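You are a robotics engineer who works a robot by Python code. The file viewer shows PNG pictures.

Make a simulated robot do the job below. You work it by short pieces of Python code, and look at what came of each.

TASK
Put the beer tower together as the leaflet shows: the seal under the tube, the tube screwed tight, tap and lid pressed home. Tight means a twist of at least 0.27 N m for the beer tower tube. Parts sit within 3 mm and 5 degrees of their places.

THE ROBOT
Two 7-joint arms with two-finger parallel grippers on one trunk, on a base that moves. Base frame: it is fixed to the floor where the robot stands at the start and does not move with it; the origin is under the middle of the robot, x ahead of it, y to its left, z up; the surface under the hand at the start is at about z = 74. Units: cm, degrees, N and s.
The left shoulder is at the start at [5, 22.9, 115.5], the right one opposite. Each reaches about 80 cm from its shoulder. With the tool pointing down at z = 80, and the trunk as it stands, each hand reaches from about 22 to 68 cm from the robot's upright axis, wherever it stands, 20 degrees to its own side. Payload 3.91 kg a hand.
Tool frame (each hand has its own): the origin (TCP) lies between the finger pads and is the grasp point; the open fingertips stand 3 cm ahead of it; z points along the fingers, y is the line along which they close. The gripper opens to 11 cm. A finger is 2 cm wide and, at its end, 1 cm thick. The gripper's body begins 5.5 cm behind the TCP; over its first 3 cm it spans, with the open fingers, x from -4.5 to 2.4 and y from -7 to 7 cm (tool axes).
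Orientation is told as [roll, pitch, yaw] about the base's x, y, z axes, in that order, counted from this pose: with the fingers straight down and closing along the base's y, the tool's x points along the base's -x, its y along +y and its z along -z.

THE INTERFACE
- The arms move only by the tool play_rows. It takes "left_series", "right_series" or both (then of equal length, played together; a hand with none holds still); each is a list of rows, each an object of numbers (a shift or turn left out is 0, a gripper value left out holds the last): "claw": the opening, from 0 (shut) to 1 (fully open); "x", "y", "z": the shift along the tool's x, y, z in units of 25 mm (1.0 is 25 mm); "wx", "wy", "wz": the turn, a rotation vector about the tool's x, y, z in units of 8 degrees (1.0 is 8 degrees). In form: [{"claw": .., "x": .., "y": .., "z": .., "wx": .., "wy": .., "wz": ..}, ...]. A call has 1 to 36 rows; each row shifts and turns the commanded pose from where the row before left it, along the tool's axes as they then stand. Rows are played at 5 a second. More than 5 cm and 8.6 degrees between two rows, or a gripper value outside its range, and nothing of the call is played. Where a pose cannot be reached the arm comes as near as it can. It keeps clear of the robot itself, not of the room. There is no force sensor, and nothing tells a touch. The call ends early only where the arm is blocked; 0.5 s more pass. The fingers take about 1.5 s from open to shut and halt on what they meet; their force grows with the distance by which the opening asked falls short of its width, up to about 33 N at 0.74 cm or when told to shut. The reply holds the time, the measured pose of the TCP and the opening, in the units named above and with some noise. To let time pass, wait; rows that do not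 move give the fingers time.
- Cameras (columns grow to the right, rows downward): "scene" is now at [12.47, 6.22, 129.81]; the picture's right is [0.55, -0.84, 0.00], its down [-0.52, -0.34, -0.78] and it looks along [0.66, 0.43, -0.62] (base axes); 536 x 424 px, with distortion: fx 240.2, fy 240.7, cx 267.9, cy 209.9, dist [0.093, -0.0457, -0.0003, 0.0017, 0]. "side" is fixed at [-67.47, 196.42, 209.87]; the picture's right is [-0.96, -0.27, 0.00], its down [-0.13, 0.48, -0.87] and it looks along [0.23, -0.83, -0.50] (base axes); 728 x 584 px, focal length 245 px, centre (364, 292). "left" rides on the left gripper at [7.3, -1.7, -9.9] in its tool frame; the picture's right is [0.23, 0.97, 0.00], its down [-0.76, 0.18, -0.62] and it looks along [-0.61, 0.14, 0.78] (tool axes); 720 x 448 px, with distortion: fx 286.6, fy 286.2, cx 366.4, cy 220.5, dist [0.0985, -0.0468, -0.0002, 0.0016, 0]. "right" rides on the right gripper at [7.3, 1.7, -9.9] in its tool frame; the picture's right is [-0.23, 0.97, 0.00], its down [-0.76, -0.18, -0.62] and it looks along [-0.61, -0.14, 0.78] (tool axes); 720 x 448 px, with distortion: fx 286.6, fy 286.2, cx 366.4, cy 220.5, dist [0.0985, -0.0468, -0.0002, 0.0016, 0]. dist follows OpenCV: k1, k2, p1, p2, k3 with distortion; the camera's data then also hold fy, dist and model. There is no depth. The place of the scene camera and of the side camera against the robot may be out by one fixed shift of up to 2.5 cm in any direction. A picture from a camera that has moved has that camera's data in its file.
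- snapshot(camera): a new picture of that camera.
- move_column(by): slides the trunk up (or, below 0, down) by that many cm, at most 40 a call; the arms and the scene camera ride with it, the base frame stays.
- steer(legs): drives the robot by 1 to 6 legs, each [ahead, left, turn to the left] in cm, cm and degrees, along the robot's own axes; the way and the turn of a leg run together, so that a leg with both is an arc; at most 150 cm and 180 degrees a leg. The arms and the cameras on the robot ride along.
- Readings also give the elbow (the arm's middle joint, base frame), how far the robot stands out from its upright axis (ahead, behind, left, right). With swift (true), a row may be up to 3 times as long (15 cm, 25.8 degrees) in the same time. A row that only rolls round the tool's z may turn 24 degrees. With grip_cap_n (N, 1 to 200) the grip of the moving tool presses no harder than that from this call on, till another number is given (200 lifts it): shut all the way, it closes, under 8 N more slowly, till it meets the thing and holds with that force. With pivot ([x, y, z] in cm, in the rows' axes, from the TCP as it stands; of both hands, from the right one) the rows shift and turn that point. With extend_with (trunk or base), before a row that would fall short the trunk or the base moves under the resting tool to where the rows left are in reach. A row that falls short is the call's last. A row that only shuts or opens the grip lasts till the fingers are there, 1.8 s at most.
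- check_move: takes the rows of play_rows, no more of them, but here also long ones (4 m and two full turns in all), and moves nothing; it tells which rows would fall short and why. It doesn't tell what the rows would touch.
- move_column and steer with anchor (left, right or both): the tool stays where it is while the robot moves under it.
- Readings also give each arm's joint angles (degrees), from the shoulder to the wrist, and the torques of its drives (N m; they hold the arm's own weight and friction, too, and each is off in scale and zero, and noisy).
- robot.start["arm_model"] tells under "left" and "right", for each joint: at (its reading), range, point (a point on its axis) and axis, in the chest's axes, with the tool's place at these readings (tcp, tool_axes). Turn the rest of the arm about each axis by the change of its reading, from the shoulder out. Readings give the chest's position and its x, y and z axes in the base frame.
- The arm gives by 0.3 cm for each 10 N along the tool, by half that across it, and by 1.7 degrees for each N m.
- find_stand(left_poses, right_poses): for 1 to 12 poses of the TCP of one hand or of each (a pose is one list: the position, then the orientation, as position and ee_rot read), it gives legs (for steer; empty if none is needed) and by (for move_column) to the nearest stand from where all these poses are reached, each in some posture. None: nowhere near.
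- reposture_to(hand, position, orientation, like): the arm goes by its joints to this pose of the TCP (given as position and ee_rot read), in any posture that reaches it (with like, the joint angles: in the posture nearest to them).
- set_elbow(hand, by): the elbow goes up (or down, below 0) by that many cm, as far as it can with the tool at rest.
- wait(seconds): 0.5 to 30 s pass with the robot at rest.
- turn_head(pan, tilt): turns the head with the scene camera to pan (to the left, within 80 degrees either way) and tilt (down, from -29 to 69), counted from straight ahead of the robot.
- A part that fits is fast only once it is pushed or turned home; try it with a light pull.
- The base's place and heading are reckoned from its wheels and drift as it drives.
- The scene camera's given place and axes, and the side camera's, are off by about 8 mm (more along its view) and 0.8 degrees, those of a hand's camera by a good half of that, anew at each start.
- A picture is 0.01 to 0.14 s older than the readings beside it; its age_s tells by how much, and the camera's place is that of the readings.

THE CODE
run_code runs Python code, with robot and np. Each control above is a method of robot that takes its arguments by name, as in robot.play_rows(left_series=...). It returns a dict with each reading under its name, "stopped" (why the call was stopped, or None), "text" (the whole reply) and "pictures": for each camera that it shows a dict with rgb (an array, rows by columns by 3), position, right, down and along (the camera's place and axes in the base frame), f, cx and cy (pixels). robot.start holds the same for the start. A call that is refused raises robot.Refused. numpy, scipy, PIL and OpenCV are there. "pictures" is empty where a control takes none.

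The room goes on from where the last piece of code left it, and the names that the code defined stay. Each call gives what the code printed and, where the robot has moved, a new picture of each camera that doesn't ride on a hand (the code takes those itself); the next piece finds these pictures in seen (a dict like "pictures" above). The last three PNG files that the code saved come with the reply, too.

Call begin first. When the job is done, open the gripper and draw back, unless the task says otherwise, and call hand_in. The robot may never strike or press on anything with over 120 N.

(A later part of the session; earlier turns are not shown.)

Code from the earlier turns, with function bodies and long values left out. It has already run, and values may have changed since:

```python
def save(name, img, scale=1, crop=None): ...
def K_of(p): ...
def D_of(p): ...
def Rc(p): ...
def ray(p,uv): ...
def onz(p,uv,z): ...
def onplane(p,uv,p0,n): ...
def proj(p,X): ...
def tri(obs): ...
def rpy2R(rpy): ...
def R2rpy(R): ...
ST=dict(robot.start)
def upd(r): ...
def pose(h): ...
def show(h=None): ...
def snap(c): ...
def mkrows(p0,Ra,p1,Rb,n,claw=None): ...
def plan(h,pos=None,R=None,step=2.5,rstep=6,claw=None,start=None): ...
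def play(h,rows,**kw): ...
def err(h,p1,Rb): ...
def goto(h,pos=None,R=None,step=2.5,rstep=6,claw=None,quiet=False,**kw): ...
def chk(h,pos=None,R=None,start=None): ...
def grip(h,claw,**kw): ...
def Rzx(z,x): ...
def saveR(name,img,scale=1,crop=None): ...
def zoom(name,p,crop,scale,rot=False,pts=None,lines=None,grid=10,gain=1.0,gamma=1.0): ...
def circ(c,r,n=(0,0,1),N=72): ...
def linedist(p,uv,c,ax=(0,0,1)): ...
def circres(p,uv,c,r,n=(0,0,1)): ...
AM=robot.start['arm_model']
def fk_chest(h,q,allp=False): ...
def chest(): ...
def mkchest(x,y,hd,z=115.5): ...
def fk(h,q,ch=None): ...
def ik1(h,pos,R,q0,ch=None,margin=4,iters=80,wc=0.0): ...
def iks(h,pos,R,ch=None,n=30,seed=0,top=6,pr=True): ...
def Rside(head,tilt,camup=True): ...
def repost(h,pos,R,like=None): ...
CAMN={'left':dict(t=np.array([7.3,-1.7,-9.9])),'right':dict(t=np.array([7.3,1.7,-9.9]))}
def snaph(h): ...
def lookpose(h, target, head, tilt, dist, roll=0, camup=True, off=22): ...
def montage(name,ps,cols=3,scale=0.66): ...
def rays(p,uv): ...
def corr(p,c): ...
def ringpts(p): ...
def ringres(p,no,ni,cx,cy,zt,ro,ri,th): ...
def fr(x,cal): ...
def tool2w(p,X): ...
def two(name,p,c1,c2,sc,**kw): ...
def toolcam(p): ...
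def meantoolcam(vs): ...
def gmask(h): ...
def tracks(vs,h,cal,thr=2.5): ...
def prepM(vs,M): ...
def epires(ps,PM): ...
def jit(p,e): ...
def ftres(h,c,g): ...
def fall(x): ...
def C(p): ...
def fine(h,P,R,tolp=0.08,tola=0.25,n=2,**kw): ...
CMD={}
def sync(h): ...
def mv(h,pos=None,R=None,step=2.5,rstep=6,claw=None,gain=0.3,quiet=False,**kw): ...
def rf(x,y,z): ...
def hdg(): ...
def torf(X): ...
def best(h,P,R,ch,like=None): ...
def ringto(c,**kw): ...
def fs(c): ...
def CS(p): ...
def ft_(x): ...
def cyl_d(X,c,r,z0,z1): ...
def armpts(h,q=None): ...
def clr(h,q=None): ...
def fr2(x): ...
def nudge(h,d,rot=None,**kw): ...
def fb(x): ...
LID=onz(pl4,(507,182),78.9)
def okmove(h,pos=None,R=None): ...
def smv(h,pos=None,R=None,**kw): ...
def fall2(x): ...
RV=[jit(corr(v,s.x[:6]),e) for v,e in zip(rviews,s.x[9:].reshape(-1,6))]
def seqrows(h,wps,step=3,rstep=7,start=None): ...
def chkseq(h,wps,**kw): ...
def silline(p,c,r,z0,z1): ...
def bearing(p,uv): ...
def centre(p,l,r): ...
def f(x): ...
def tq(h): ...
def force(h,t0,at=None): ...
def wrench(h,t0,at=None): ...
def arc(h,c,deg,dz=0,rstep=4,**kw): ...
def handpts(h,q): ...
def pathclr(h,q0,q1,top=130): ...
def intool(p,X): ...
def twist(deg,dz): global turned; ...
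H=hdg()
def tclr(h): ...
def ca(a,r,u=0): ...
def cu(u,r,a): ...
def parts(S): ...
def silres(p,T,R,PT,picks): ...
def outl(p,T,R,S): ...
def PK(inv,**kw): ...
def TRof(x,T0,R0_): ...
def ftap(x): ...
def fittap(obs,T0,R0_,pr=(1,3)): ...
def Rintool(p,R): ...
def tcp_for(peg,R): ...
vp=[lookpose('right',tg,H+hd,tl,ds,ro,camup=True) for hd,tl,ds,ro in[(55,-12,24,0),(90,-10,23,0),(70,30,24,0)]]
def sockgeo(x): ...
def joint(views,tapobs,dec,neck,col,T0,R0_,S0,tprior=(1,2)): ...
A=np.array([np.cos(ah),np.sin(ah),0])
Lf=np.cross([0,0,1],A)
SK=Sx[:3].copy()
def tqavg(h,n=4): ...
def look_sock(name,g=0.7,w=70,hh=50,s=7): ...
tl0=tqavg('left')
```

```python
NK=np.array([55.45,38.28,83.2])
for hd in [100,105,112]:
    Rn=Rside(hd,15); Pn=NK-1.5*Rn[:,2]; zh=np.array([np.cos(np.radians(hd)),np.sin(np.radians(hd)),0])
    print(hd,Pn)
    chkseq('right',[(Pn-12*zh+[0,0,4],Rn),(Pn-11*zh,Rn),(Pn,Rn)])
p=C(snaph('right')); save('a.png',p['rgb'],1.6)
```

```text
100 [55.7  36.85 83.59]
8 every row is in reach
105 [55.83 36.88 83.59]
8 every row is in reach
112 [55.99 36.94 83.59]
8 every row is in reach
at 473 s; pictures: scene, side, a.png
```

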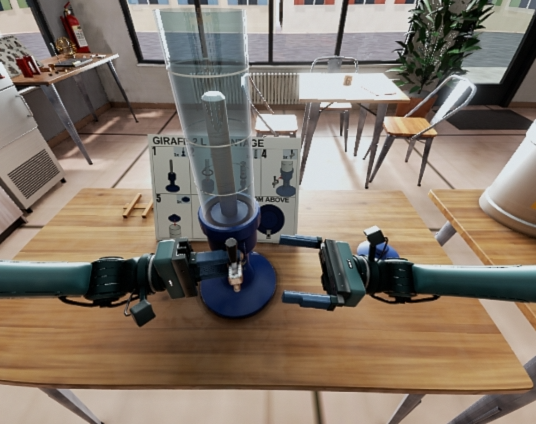

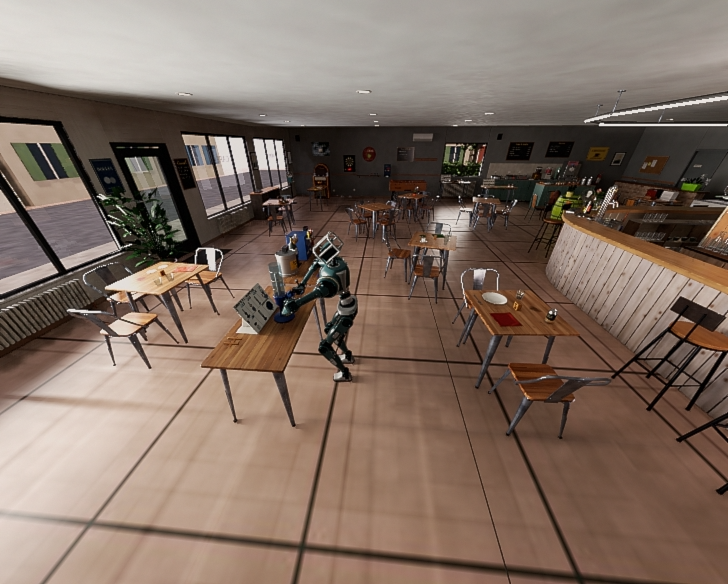

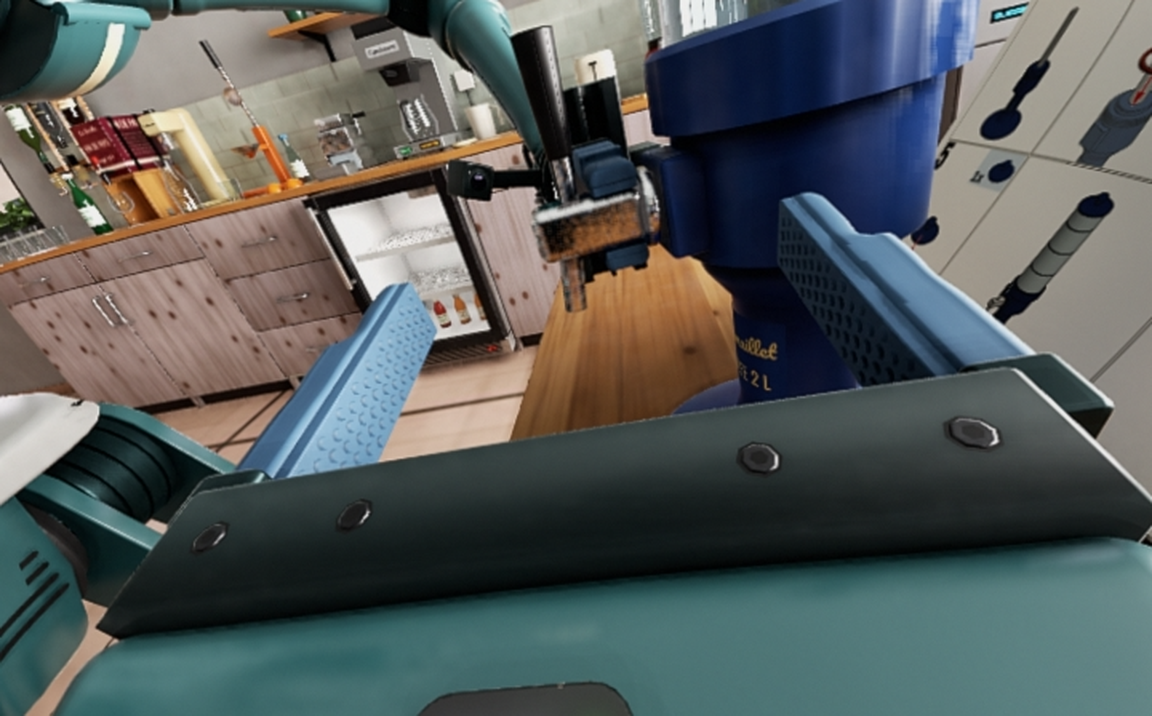

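```python
hd=108
Rn=Rside(hd,15); Pn=NK-1.5*Rn[:,2]; zh=np.array([np.cos(np.radians(hd)),np.sin(np.radians(hd)),0])
smv('right',Pn-13*zh+[0,0,5],Rn,step=1.5)
smv('right',Pn-9*zh,Rn,step=1.5)
q=ST['right_joint angles']; ap=armpts('right',q); print('arm min z',ap[:,2].min(), 'lid dist',np.linalg.norm(ap-np.array(LID),axis=1).min())
p=C(snaph('right'))
zoom('a.png',p,(150,0,650,330),2,lines=[circ([NK[0],NK[1],z],r) for z,r in [(83.2,3),(86,3),(80,3)]]+[np.array([[NK[0],NK[1],76],[NK[0],NK[1],99]])],grid=50,gamma=0.8)
print(force('left',tl0))
```

```text
right at [59.94, 24.67, 88.53] err [-0.03 -0.13  0.06] [-0.21  0.01  0.09] w 11.01 q [85.2, 28.4, -128.5, 65.1, -159.3, -59.0, 53.7]
right at [58.81, 28.38, 83.78] err [-0.13 -0.04 -0.19] [-0.32  0.03  0.28] w 11.01 q [77.8, 21.5, -127.0, 57.7, -157.7, -57.6, 50.5]
arm min z 86.30173640779877 lid dist 13.777464408722262
[-0.32  0.03  0.54]
at 476 s; pictures: scene, side, a.png
```

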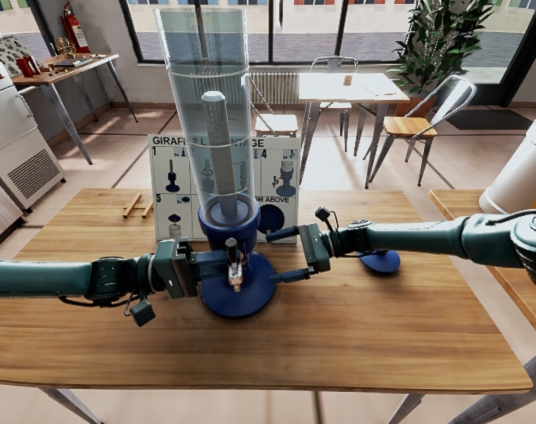

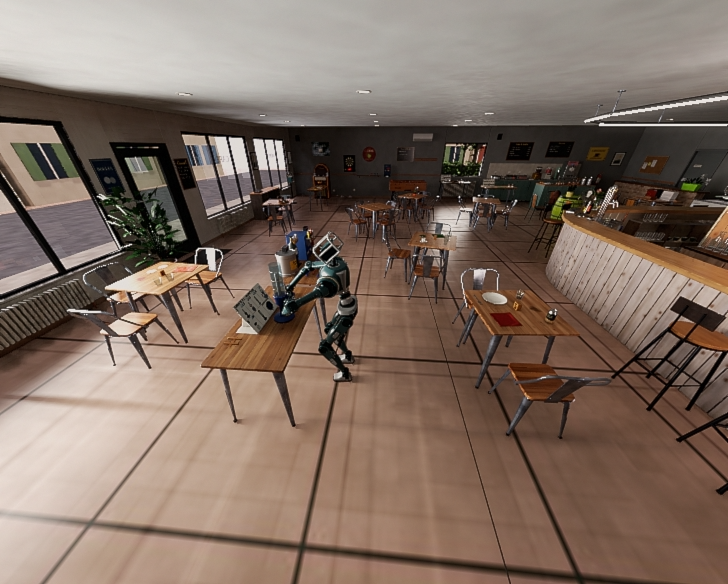

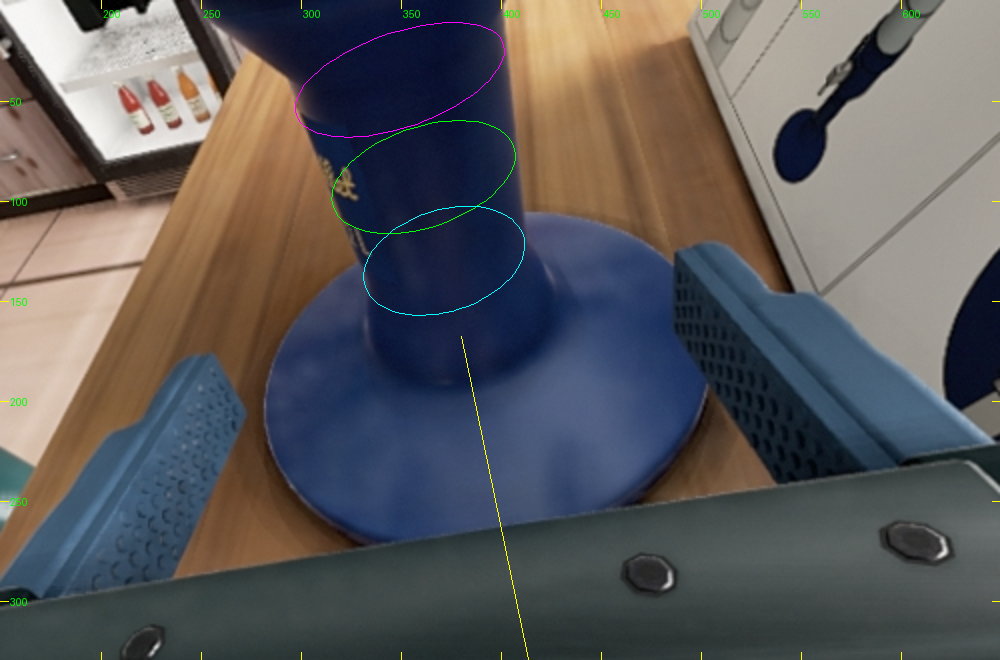

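```python
Pn=NK+[0.05,0.02,0.4]-1.5*Rn[:,2]
smv('right',Pn-3*zh,Rn,step=1.0)
smv('right',Pn,Rn,step=0.6)
tr0=tqavg('right',3)
grip('right',0.62)
p=C(snaph('right')); save('a.png',p['rgb'],1.3)
print(force('left',tl0),force('right',tr0))
```

```text
right at [56.88, 34.17, 83.97] err [-0.01 -0.1   0.02] [-0.14  0.09  0.18] w 11.01 q [78.1, 14.6, -127.9, 57.7, -153.1, -52.1, 49.8]
right at [55.92, 36.82, 84.04] err [ 0.03  0.1  -0.05] [-0.12  0.04  0.19] w 11.01 q [77.5, 11.1, -127.2, 56.5, -152.2, -49.8, 50.2]
right grip 6.86
[-0.48  0.49  0.86] [-0.31  0.35 -0.09]
at 482 s; pictures: scene, side, a.png
```

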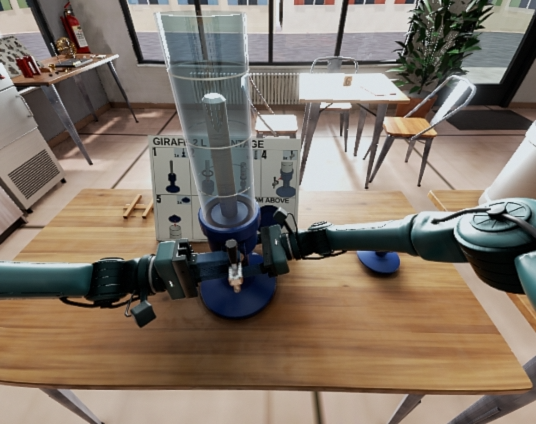

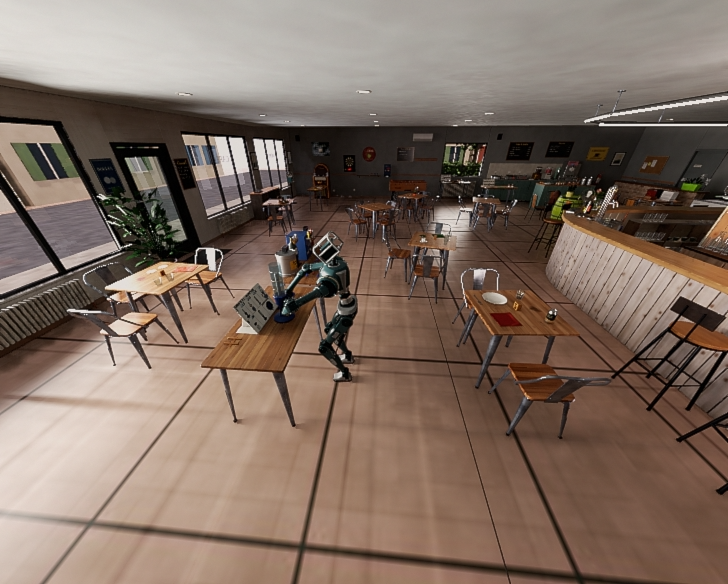

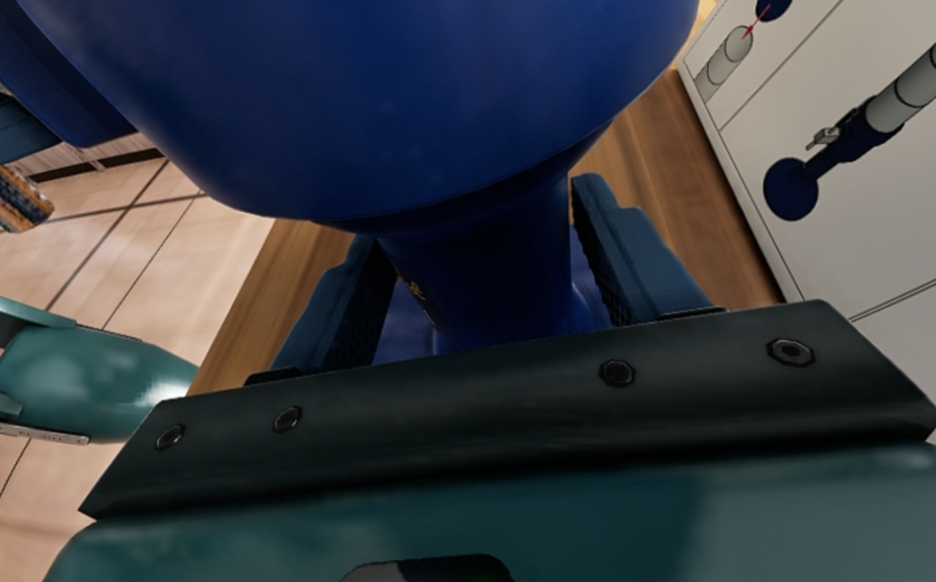

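```python
grip('right',0,grip_cap_n=200)
T=tqavg('left',3); print('left F',force('left',tl0),'right F',force('right',tr0), pose('left')[0],pose('right')[0],ST['left_joint angles'])
def stat():
    e,a=err('left',*CMD['left']); er,ar=err('right',*CMD['right']); F=force('left',tl0); Fr=force('right',tr0)
    print('L s=%.2f'%(pose('left')[0]@A),'eA %.2f eL %.2f ez %.2f'%(e@A,e@Lf,e[2]),a,'F A/L/z',np.array([F@A,F@Lf,F[2]]),'| R e',np.array([er@A,er@Lf,er[2]]),ar,'F',np.array([Fr@A,Fr@Lf,Fr[2]]))
    return F@A
stat()
for i in range(5):
    nudge('left',0.15*A,quiet=True); f=stat()
    if abs(f)>12: break
pl=C(snaph('left')); save('a.png',pl['rgb'],1.4)
```

```text
right grip 5.99
left F [-0.97  0.41  1.05] right F [ 2.5   2.48 -0.71] [47.36 36.71 92.79] [55.99 36.9  83.96] [83.3, 49.8, -125.6, 101.7, -138.5, -43.5, -64.5]
L s=57.77 eA 0.01 eL 0.18 ez 0.05 [ 0.06  0.09 -0.06] F A/L/z [-0.74  0.75  1.05] | R e [-0.05  0.01  0.04] [0.   0.09 0.03] F [ 3.25  1.35 -0.71]
L s=57.81 eA 0.13 eL 0.04 ez 0.03 [ 0.06  0.09 -0.06] F A/L/z [-1.21  0.69  1.09] | R e [-0.05  0.01  0.04] [0.   0.09 0.03] F [ 2.83  1.5  -0.84]
L s=57.85 eA 0.24 eL 0.03 ez 0.02 [0.02 0.18 0.04] F A/L/z [-5.76  2.73  1.06] | R e [-0.05  0.02  0.04] [0.   0.09 0.03] F [ 3.81  0.15 -1.47]
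L s=57.85 eA 0.39 eL 0.03 ez 0.02 [0.02 0.18 0.04] F A/L/z [-8.94  4.67  0.76] | R e [-0.05  0.02  0.04] [0.   0.09 0.03] F [ 5.8   1.66 -3.05]
L s=57.85 eA 0.54 eL 0.03 ez 0.02 [0.02 0.18 0.04] F A/L/z [-10.91   4.99   0.75] | R e [-0.05  0.02  0.04] [0.   0.09 0.03] F [ 6.68  4.3  -3.76]
L s=57.86 eA 0.68 eL 0.02 ez 0.02 [0.06 0.09 0.14] F A/L/z [-14.09   3.76   0.14] | R e [-0.05  0.02  0.04] [0.   0.09 0.13] F [ 6.46  1.88 -3.36]
at 487 s; pictures: scene, side, a.png
```

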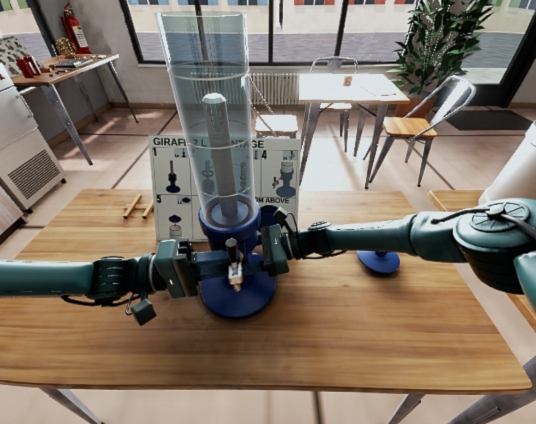

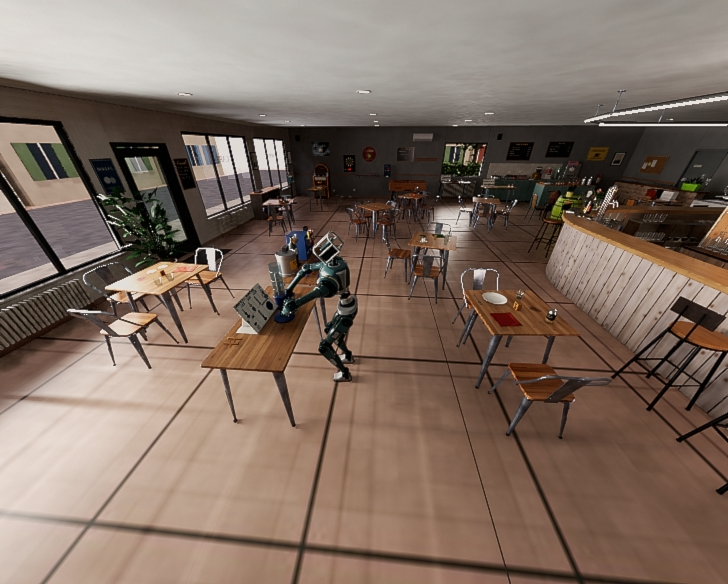

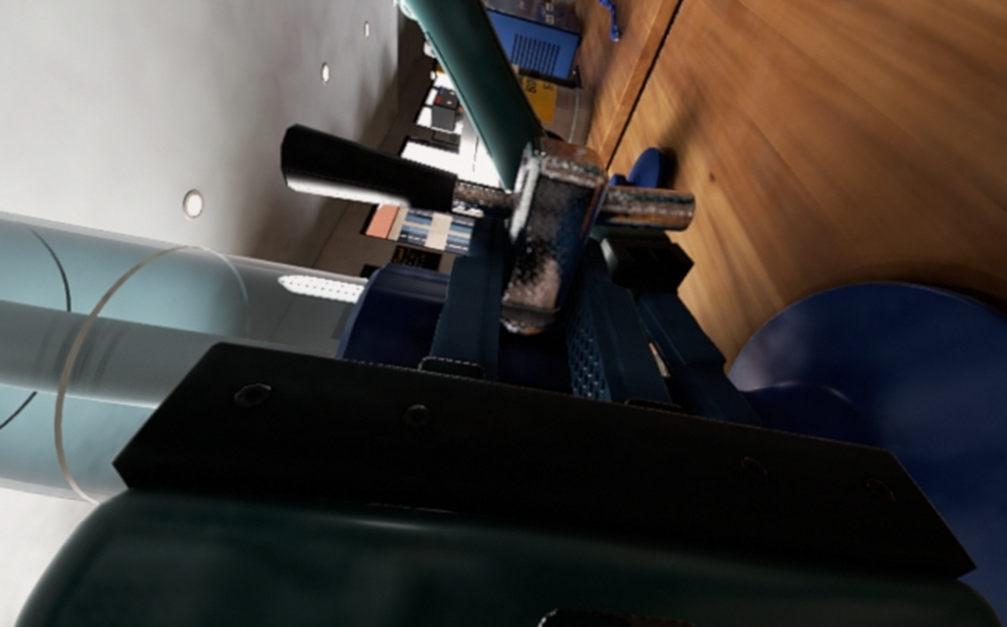

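```python
for i in range(6):
    nudge('left',0.15*A,quiet=True); f=stat()
    if abs(f)>27: break
tqavg('left',2); stat()
pl2=C(snaph('left')); save('a.png',pl2['rgb'],1.4)
```

```text
L s=57.89 eA 0.80 eL 0.03 ez 0.12 [ 0.01 -0.04  0.24] F A/L/z [-16.06   5.25   0.48] | R e [-0.06  0.02  0.04] [-0.09  0.05  0.13] F [ 7.63  2.76 -4.29]
L s=57.95 eA 0.88 eL 0.01 ez 0.07 [ 0.17 -0.19  0.44] F A/L/z [-18.52   7.03   0.14] | R e [-0.09  0.01  0.01] [-0.12 -0.17  0.16] F [ 9.63  4.79 -4.33]
L s=58.04 eA 0.94 eL -0.09 ez 0.00 [ 0.21 -0.28  0.64] F A/L/z [-20.26   7.33   1.42] | R e [-0.16 -0.14 -0.12] [ 0.02 -0.29  0.38] F [10.96  3.59 -4.69]
L s=58.05 eA 1.08 eL -0.06 ez -0.01 [ 0.17 -0.19  0.74] F A/L/z [-21.89   7.29   1.75] | R e [-0.17 -0.12 -0.12] [-0.06 -0.37  0.08] F [11.33  3.64 -5.19]
L s=58.20 eA 1.09 eL 0.02 ez -0.11 [ 0.34 -0.34  1.24] F A/L/z [-25.01   7.8    2.26] | R e [-0.07 -0.03 -0.1 ] [ 0.1  -0.56  0.21] F [11.46  2.98 -3.69]
L s=58.21 eA 1.22 eL 0.11 ez -0.18 [ 0.43 -0.3   1.44] F A/L/z [-27.3    8.76   3.61] | R e [-0.08 -0.02 -0.12] [ 0.12 -0.66  0.13] F [13.13  3.41 -3.68]
L s=58.22 eA 1.22 eL 0.13 ez -0.18 [ 0.39 -0.21  1.44] F A/L/z [-27.8    8.77   3.57] | R e [-0.09 -0.   -0.12] [ 0.12 -0.63  0.22] F [14.01  4.89 -4.91]
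at 490 s; pictures: scene, side, a.png
```

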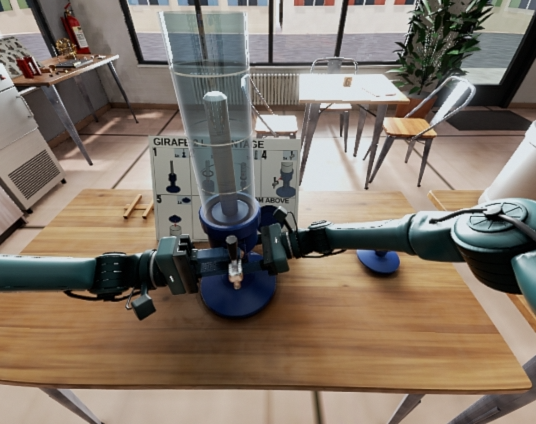

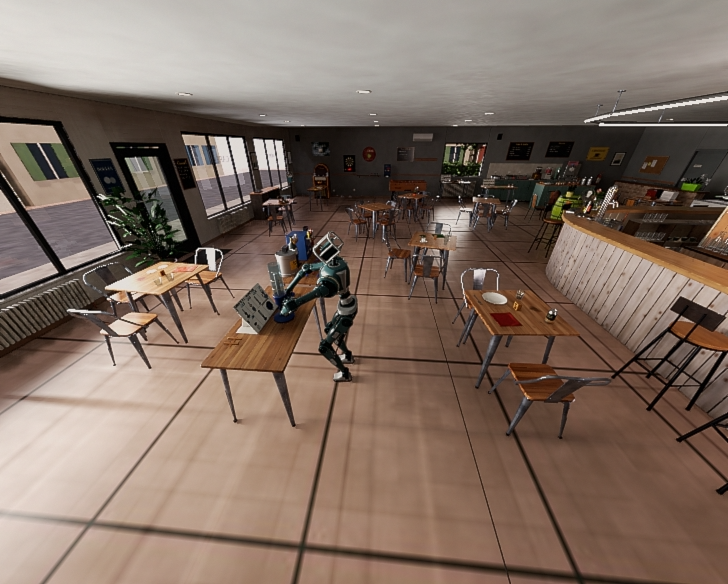

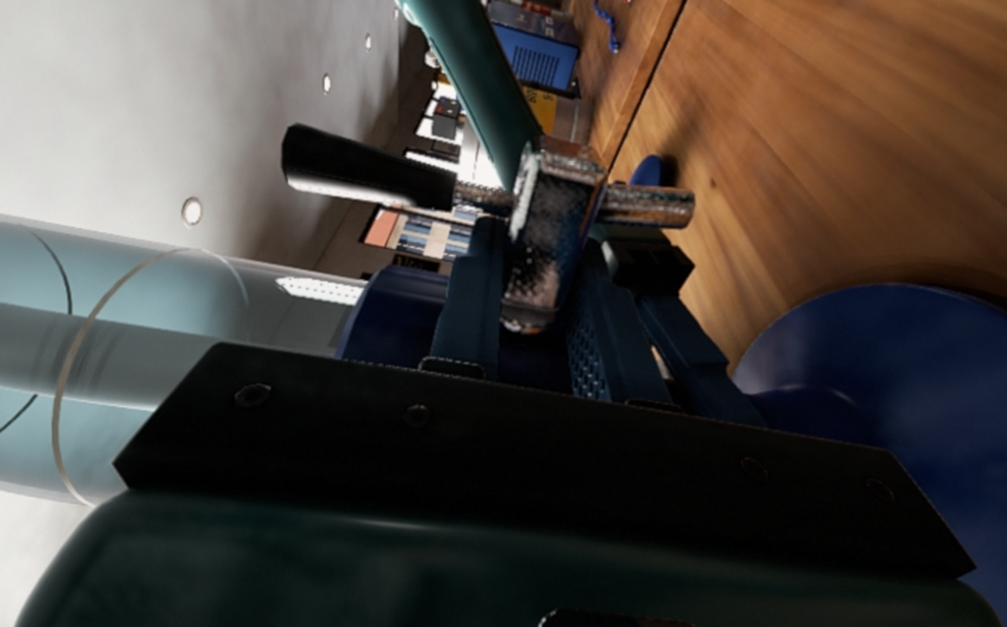

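```python
for i in range(5):
    nudge('left',-0.3*A,quiet=True); f=stat()
print('pull')
for i in range(4):
    nudge('left',-0.12*A,quiet=True); f=stat()
    if f>8: break
pl3=C(snaph('left')); save('a.png',pl3['rgb'],1.4)
```

```text
L s=58.24 eA 0.90 eL 0.05 ez -0.04 [ 0.32 -0.02  1.44] F A/L/z [-23.1    6.84   1.39] | R e [-0.04 -0.01 -0.06] [ 0.03 -0.34  0.08] F [10.84  3.42 -4.15]
L s=58.20 eA 0.64 eL 0.12 ez -0.01 [0.28 0.07 1.24] F A/L/z [-19.2    6.56  -0.16] | R e [-0.28  0.11 -0.07] [-0.04 -0.12 -0.05] F [ 7.42  1.85 -3.4 ]
L s=58.14 eA 0.40 eL 0.13 ez 0.04 [0.06 0.09 1.14] F A/L/z [-12.86   3.28  -1.52] | R e [-0.25  0.11 -0.04] [ 0.    0.09 -0.27] F [ 4.85  0.81 -2.  ]
L s=57.85 eA 0.38 eL 0.17 ez 0.05 [ 0.14 -0.1   0.94] F A/L/z [-6.26  1.24 -1.32] | R e [-0.25  0.11 -0.04] [-0.    0.11 -0.17] F [ 3.01  0.74 -1.08]
L s=57.85 eA 0.08 eL 0.17 ez 0.05 [ 0.14 -0.1   0.84] F A/L/z [-2.45 -0.98  0.26] | R e [-0.25  0.11 -0.04] [-0.    0.11 -0.17] F [ 3.48  1.98 -0.47]
pull
L s=57.85 eA -0.04 eL 0.17 ez 0.05 [ 0.01 -0.04  0.74] F A/L/z [ 0.12 -2.57  0.75] | R e [-0.25  0.11 -0.04] [-0.    0.11 -0.17] F [ 2.53  1.   -0.02]
L s=57.83 eA -0.13 eL 0.17 ez 0.05 [0.06 0.09 0.54] F A/L/z [ 4.03 -2.32  1.65] | R e [-0.25  0.11 -0.04] [-0.    0.11 -0.17] F [1.96 0.83 0.37]
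L s=57.82 eA -0.24 eL 0.17 ez 0.05 [-0.03  0.05  0.44] F A/L/z [ 6.19 -3.15  1.52] | R e [-0.25  0.11 -0.04] [-0.    0.11 -0.17] F [ 0.61 -1.12  2.36]
L s=57.82 eA -0.36 eL 0.17 ez 0.05 [-0.03  0.05  0.34] F A/L/z [ 8.68 -4.67  1.69] | R e [-0.25  0.11 -0.04] [-0.    0.11 -0.27] F [ 1.02 -0.06  2.74]
at 494 s; pictures: scene, side, a.png
```

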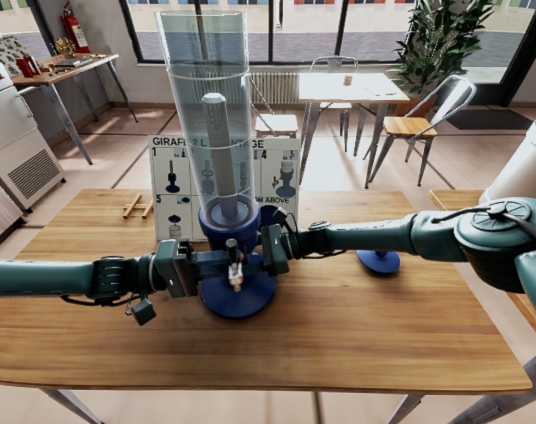

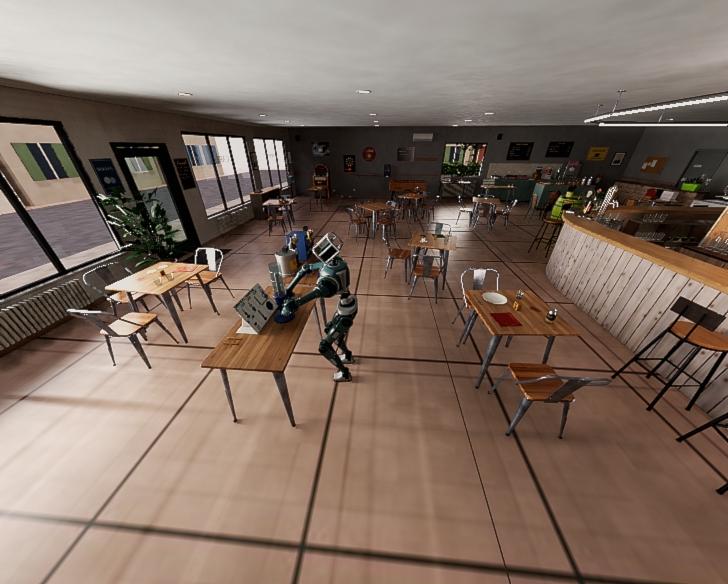

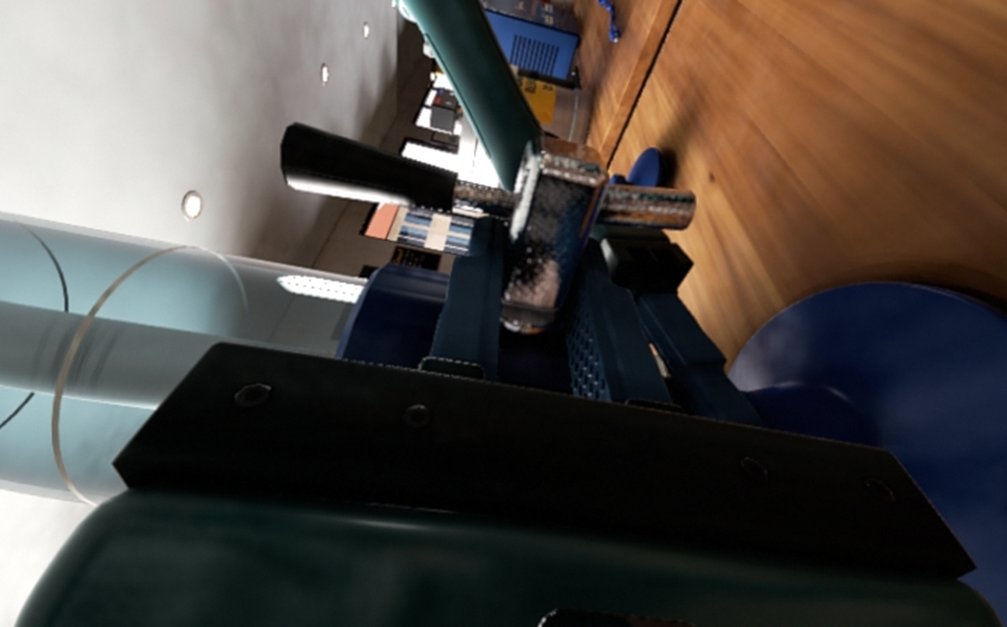

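```python
nudge('left',0.36*A-0.05*Lf,quiet=True); stat()
grip('right',1.0); stat()
smv('right',CMD['right'][0]-12*zh,Rn,step=1.0)
smv('right',Pn-14*zh+[0,0,6],Rn,step=1.5)
# side view, exactly along the socket face
Pv,Rv=lookpose('right',SK,112,-8,19)
print(Pv,vp[1][0]); 
smv('right',*vp[1],step=1.5)
tqavg('left',1)
p4,_=look_sock('b.png')
print(force('left',tl0))
```

```text
L s=57.81 eA 0.00 eL 0.11 ez 0.05 [-0.03  0.05  0.14] F A/L/z [ 2.49 -1.22  1.26] | R e [-0.25  0.1  -0.04] [-0.    0.11 -0.17] F [3.91 1.24 0.31]
right grip 10.99
L s=57.81 eA 0.00 eL 0.11 ez 0.05 [-0.03  0.05  0.14] F A/L/z [ 3.1  -2.83  1.01] | R e [ 0.02 -0.09 -0.04] [ 0.12  0.04 -0.26] F [-0.43 -1.02  0.3 ]
right at [59.71, 25.57, 83.99] err [-0.06 -0.09  0.01] [ 0.08  0.08 -0.11] w 10.99 q [79.4, 22.8, -131.5, 56.5, -154.9, -61.9, 48.9]
right at [60.29, 23.54, 89.87] err [-0.02  0.07  0.12] [ 0.1   0.03 -0.1 ] w 10.99 q [88.8, 28.7, -133.1, 66.3, -155.7, -60.7, 52.5]
[52.42 28.8  91.52] [49.69 23.73 92.61]
right at [49.61, 23.74, 92.63] err [ 0.08 -0.01 -0.02] [-0.04  0.2  -0.05] w 10.99 q [75.8, 42.1, -120.6, 91.3, -143.6, -57.6, 29.5]
[ 4.45 -1.67  0.81]
at 503 s; pictures: scene, side, b.png
```

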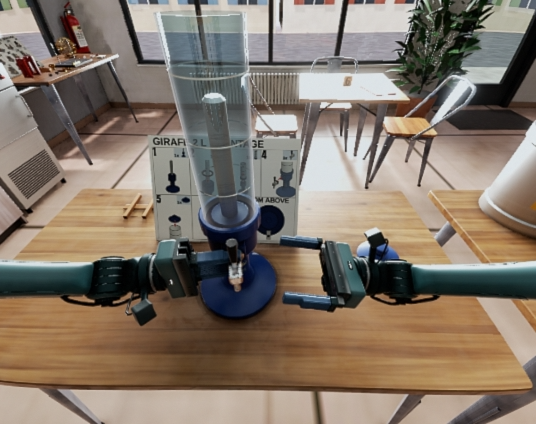

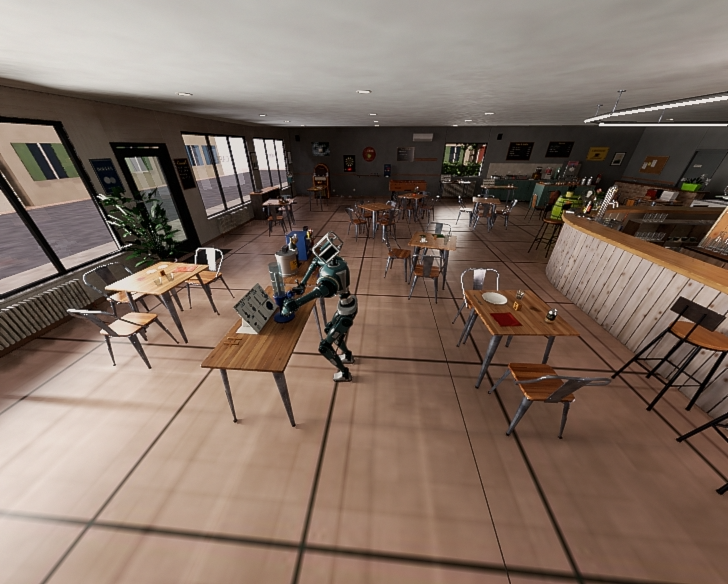

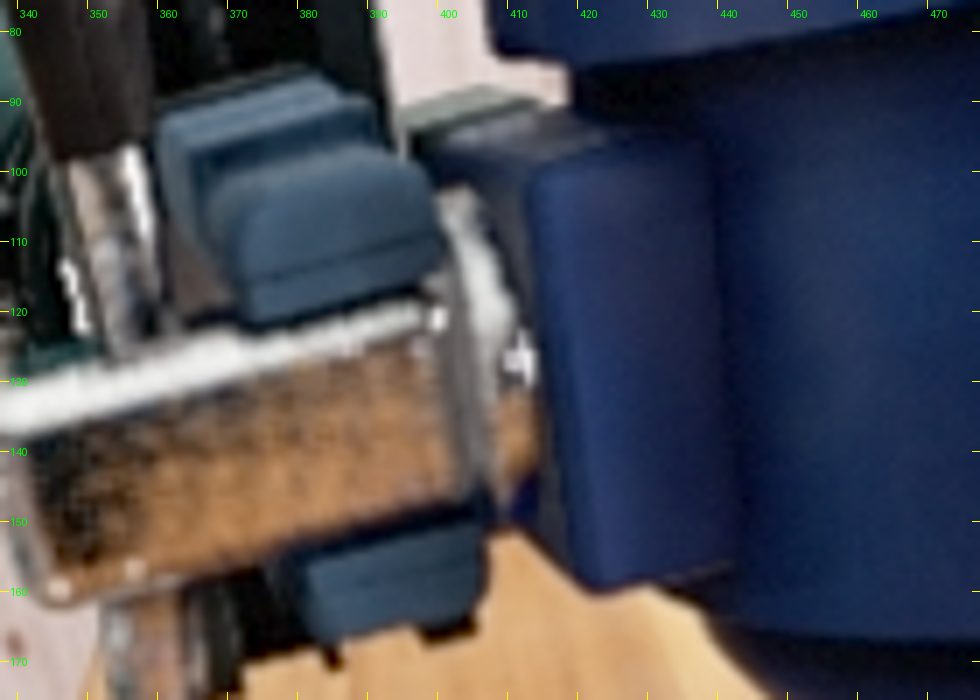

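```python
grip('left',0.36)
P,R=CMD['left']
smv('left',P-5*R[:,2],R,step=0.7)
smv('left',P-13*R[:,2],R,step=1.5)
Pv,Rv=lookpose('right',SK-0.3*A,112,-5,22)
print(Pv, chkseq('right',[(Pv,Rv)]))
p5,_=look_sock('a.png')
pl4=C(snaph('left')); save('b.png',pl4['rgb'],1.4)
```

```text
left grip 3.9
left at [45.47, 41.4, 92.9] err [-0.    0.08 -0.05] [-0.03  0.05  0.04] w 3.9 q [85.8, 56.1, -129.2, 101.3, -144.5, -49.1, -60.1]
left at [42.45, 48.82, 92.85] err [0.   0.07 0.01] [ 0.01 -0.04  0.04] w 3.9 q [89.3, 65.3, -134.0, 97.8, -153.4, -59.4, -53.7]
2 every row is in reach
[53.48 26.08 92.79] True
at 507 s; pictures: scene, side, a.png, b.png
```

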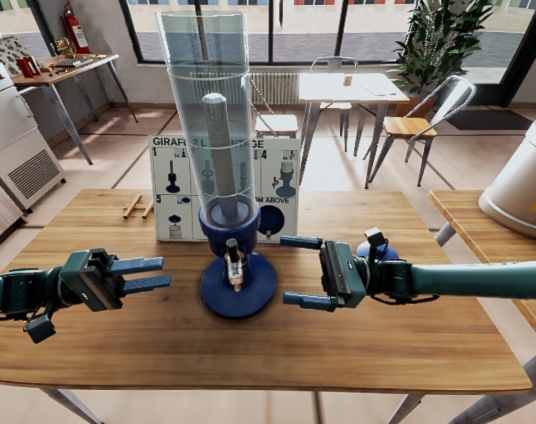

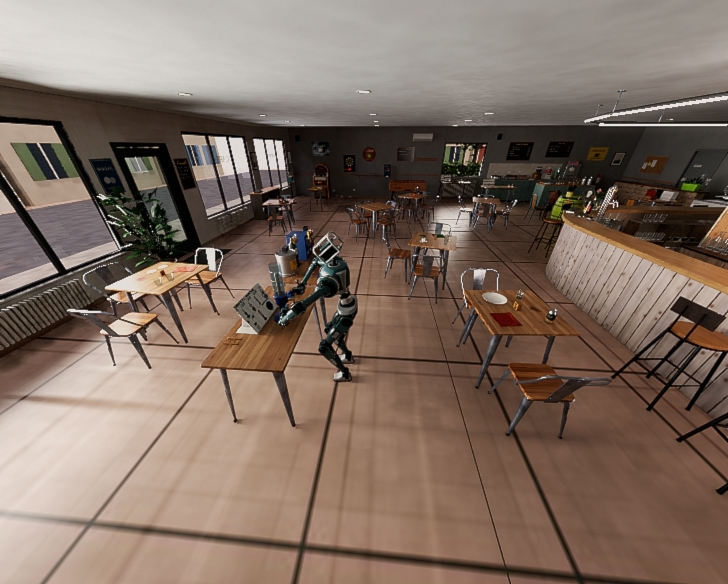

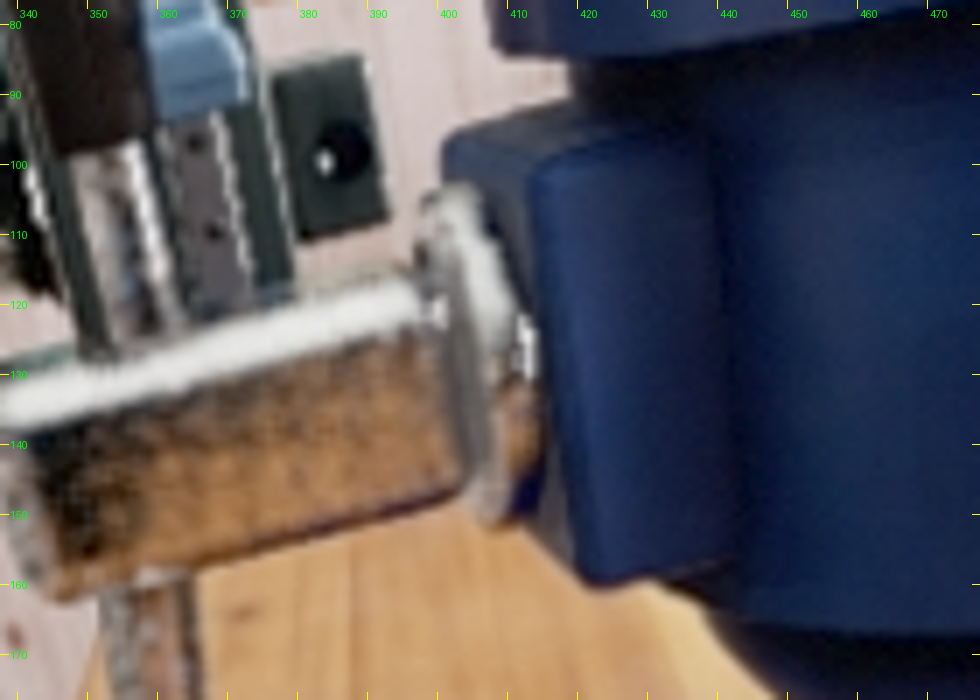

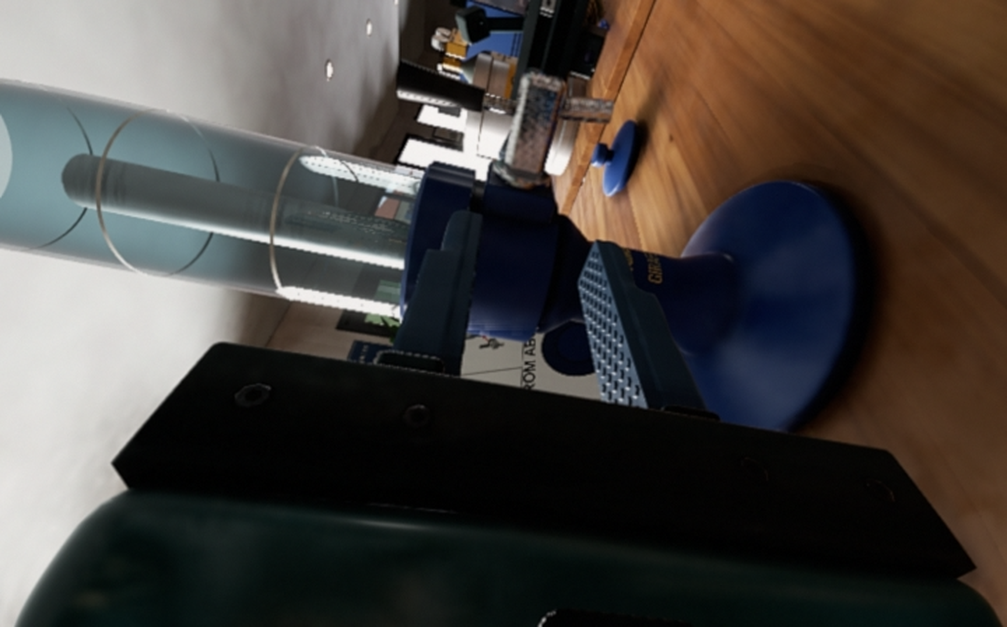

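```python
Rv=Rside(112,-8); 
# put the camera exactly in the plane of the socket face
Pv,_=lookpose('right',SK,112,-8,23)
cam=Pv+Rv@CAMN['right']['t']; print(cam,(cam-SK)@A)
Pv=Pv-((cam-SK)@A+0.1)*A
print(Pv)
smv('right',Pv,Rv,step=1.5)
upd(robot.wait(seconds=0.5))
p6,inv6=look_sock('a.png',w=60,hh=45,s=8)
save('b.png',p6['rgb'],1.5)
```

```text
[59.83 15.95 98.33] 1.9114690565892656
[52.34 24.58 92.48]
right at [52.44, 24.5, 92.49] err [-0.1   0.08 -0.01] [ 0.17  0.1  -0.6 ] w 10.99 q [79.1, 34.1, -123.5, 77.6, -149.3, -68.4, 40.6]
at 508 s; pictures: scene, side, a.png, b.png
```

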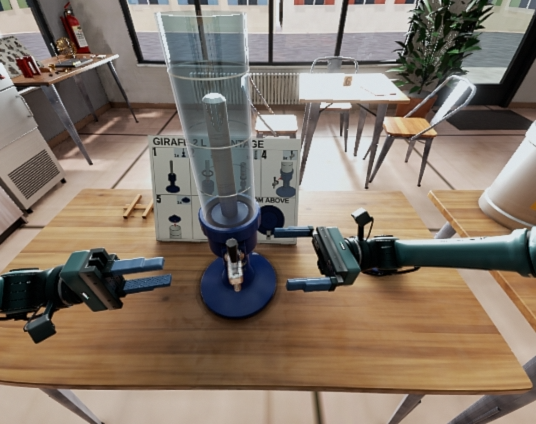

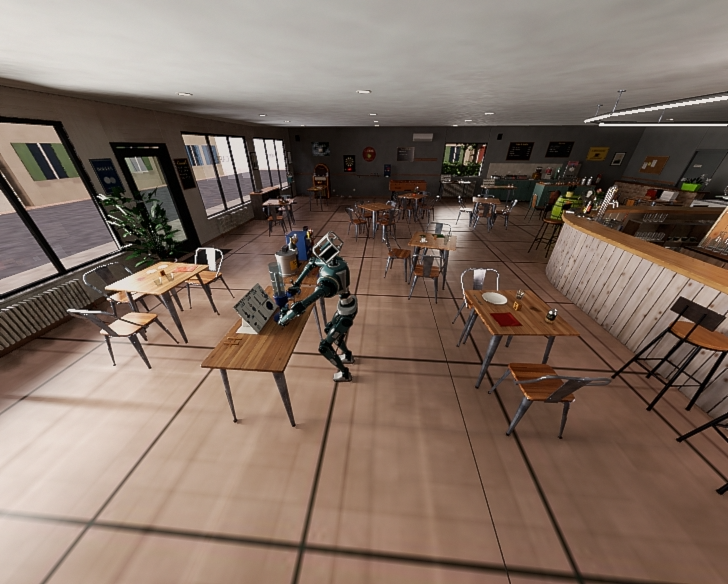

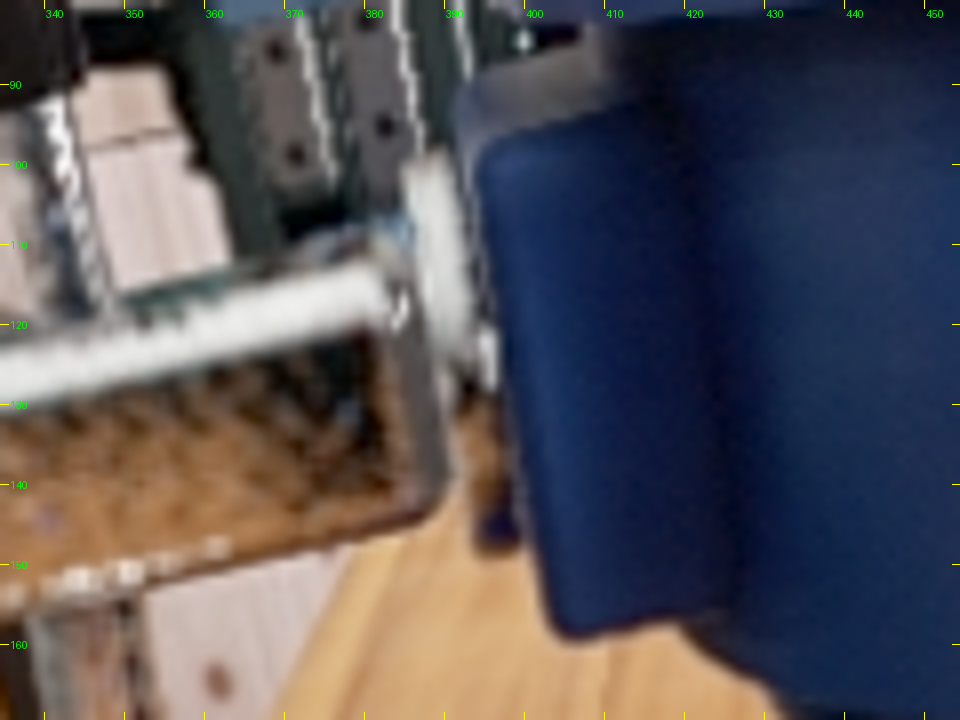

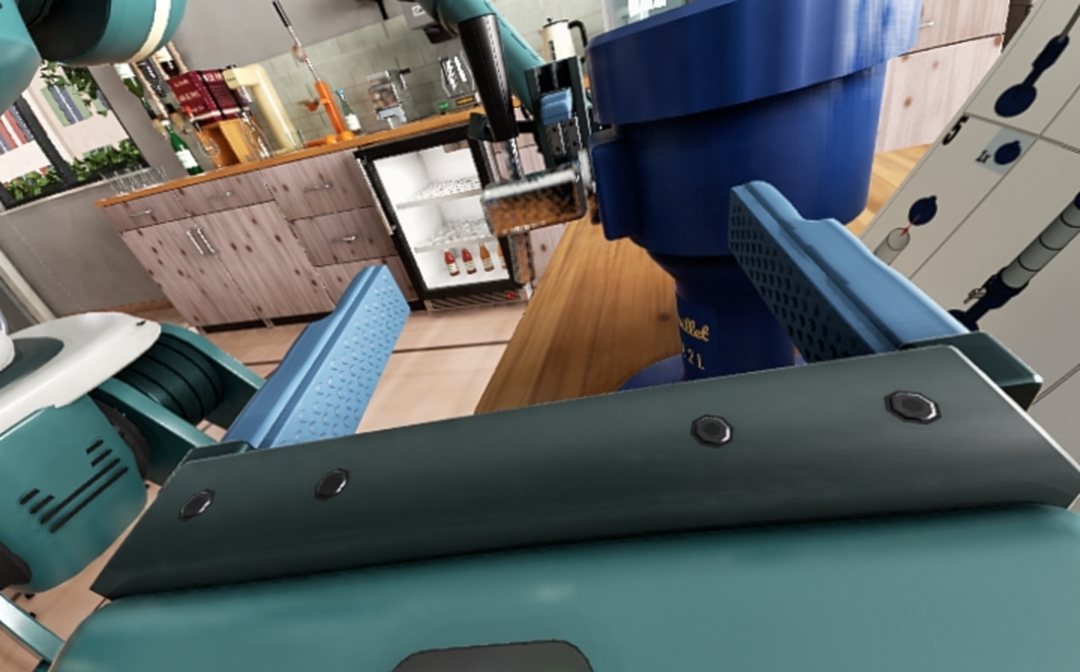

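```python
P,R=CMD['left']; smv('left',P-8*R[:,2]+[0,0,3],R,step=2)
smv('right',rf(45,-22,100),Rside(H+60,0),step=2)
print(torf(LID), ST.keys())
```

```text
left at [39.57, 56.11, 95.79] err [-0.13  0.17  0.08] [-0.03  0.06  0.03] w 3.9 q [96.1, 76.7, -134.5, 94.6, -164.4, -69.1, -41.7]
right at [56.13, 8.13, 99.9] err [0.06 0.04 0.1 ] [-0.4   0.04 -0.07] w 10.99 q [92.6, 77.5, -123.1, 112.1, -142.8, -36.0, 35.3]
[ 58.68 -29.68  78.9 ] dict_keys(['stopped', 'text', 't', 'left_position', 'left_ee_rot', 'left_grip_width', 'left_joint angles', 'left_joint torques', 'left_elbow', 'right_position', 'right_ee_rot', 'right_grip_width', 'right_joint angles', 'right_joint torques', 'right_elbow', 'trunk travel left (down, up)', 'robot x, y, heading', 'stands out', 'chest position', 'chest axes', 'head pan, tilt', 'pictures', 'arm_model', "right joints allow a turn about the tool's z of", "left joints allow a turn about the tool's z of", 'right hand out of reach, approached as far as the arm can', 'left hand out of reach, approached as far as the arm can'])
at 512 s; pictures: scene, side
```

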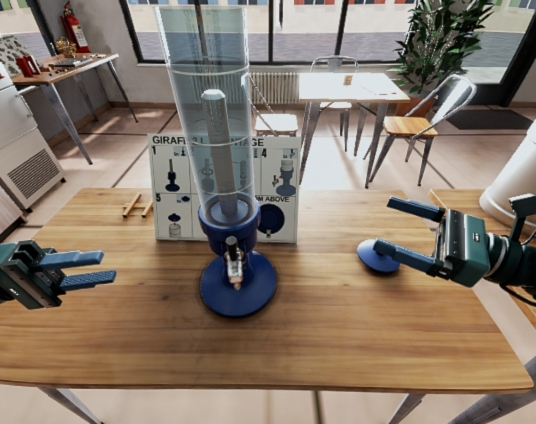

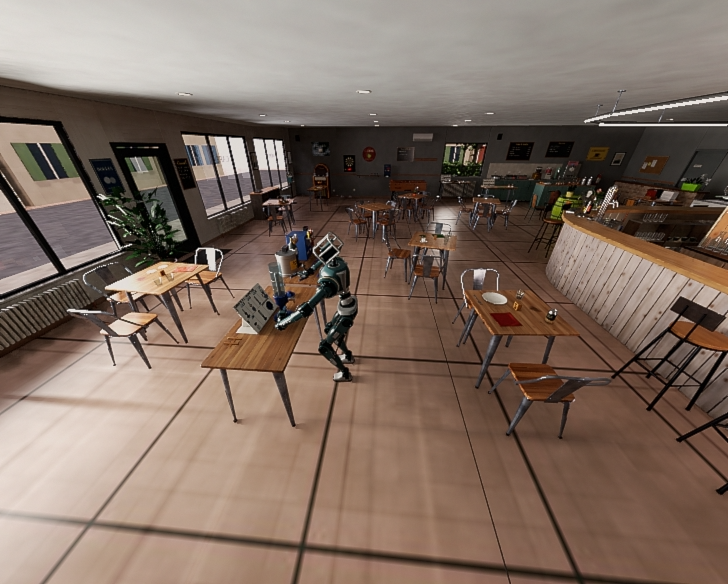

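```python
montage('a.png',RV[:6],cols=2,scale=0.9)
print(ST['trunk travel left (down, up)'],ST['chest position'],ST['stands out'])
print(np.array(AM['right']['range']))
for yaw in [H-90,H-45,H,H+45,H+90,H+180]:
    print('yaw',yaw); iks('right',[71.3,3.8,79.5],rpy2R([0,0,yaw]),top=3)
```

```text
[-37.2, 13.1] [7.4, 19.45, 115.0] [52.0, 29.5, 58.7, 59.4]
[[ -66.  170.]
 [ -23.  147.]
 [-147.  147.]
 [   2.  144.]
 [-164.  164.]
 [-115.  115.]
 [-172.  172.]]
yaw -76.96716054563286
  m45 [  78.   32. -101.   52.   93.  -70.  110.] elbow [ 47. -10. 109.]
  m30 [  84.   30. -117.   52.  -75.   64.  -71.] elbow [ 47.  -9. 111.]
  m26 [ 56.  26. -47.  52.  51. -89. 104.] elbow [ 44.  -8. 100.]
yaw -31.967160545632865
  m34 [ 65.  31. -72.  52.  71. -81.  64.] elbow [ 45. -10. 104.]
  m32 [  84.   30. -115.   52.  -76.   64. -115.] elbow [ 47.  -9. 111.]
  m27 [ 57.  27. -49.  52.  53. -88.  60.] elbow [ 44.  -9. 100.]
yaw 13.032839454367133
  m30 [ 60.  29. -60.  52.  61. -85.  17.] elbow [ 45. -10. 102.]
  m16 [ 47.   8.  -2.  52.   7. -99.  -4.] elbow [42. -1. 96.]
  m12 [  83.   30. -115.   52.  -77.   65. -160.] elbow [ 47.  -9. 111.]
yaw 58.032839454367135
  m34 [ 64.  31. -70.  52.  69. -81. -26.] elbow [ 45. -10. 104.]
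  m21 [ 51.  21. -30.  52.  35. -94. -37.] elbow [43. -6. 98.]
  m13 [ 54. -10.  41.  52. -38. -94. -69.] elbow [42.  8. 98.]
yaw 103.03283945436714
  m45 [  77.   32. -100.   52.  -88.   70.  111.] elbow [ 47. -10. 109.]
  m37 [ 69.  32. -80.  52.  77. -78. -70.] elbow [ 46. -10. 105.]
  m19 [ 50.  18. -24.  52.  30. -96. -84.] elbow [43. -5. 97.]
yaw 193.03283945436712
  m44 [  78.   32. -103.   52.  -86.   69.   20.] elbow [ 47. -10. 109.]
  m25 [  86.   29. -122.   52.  -71.   62.   19.] elbow [ 48.  -9. 112.]
  m12 [  74.   32.  -93.   52.   86.  -73. -160.] elbow [ 46. -10. 107.]
at 512 s; pictures: a.png
```

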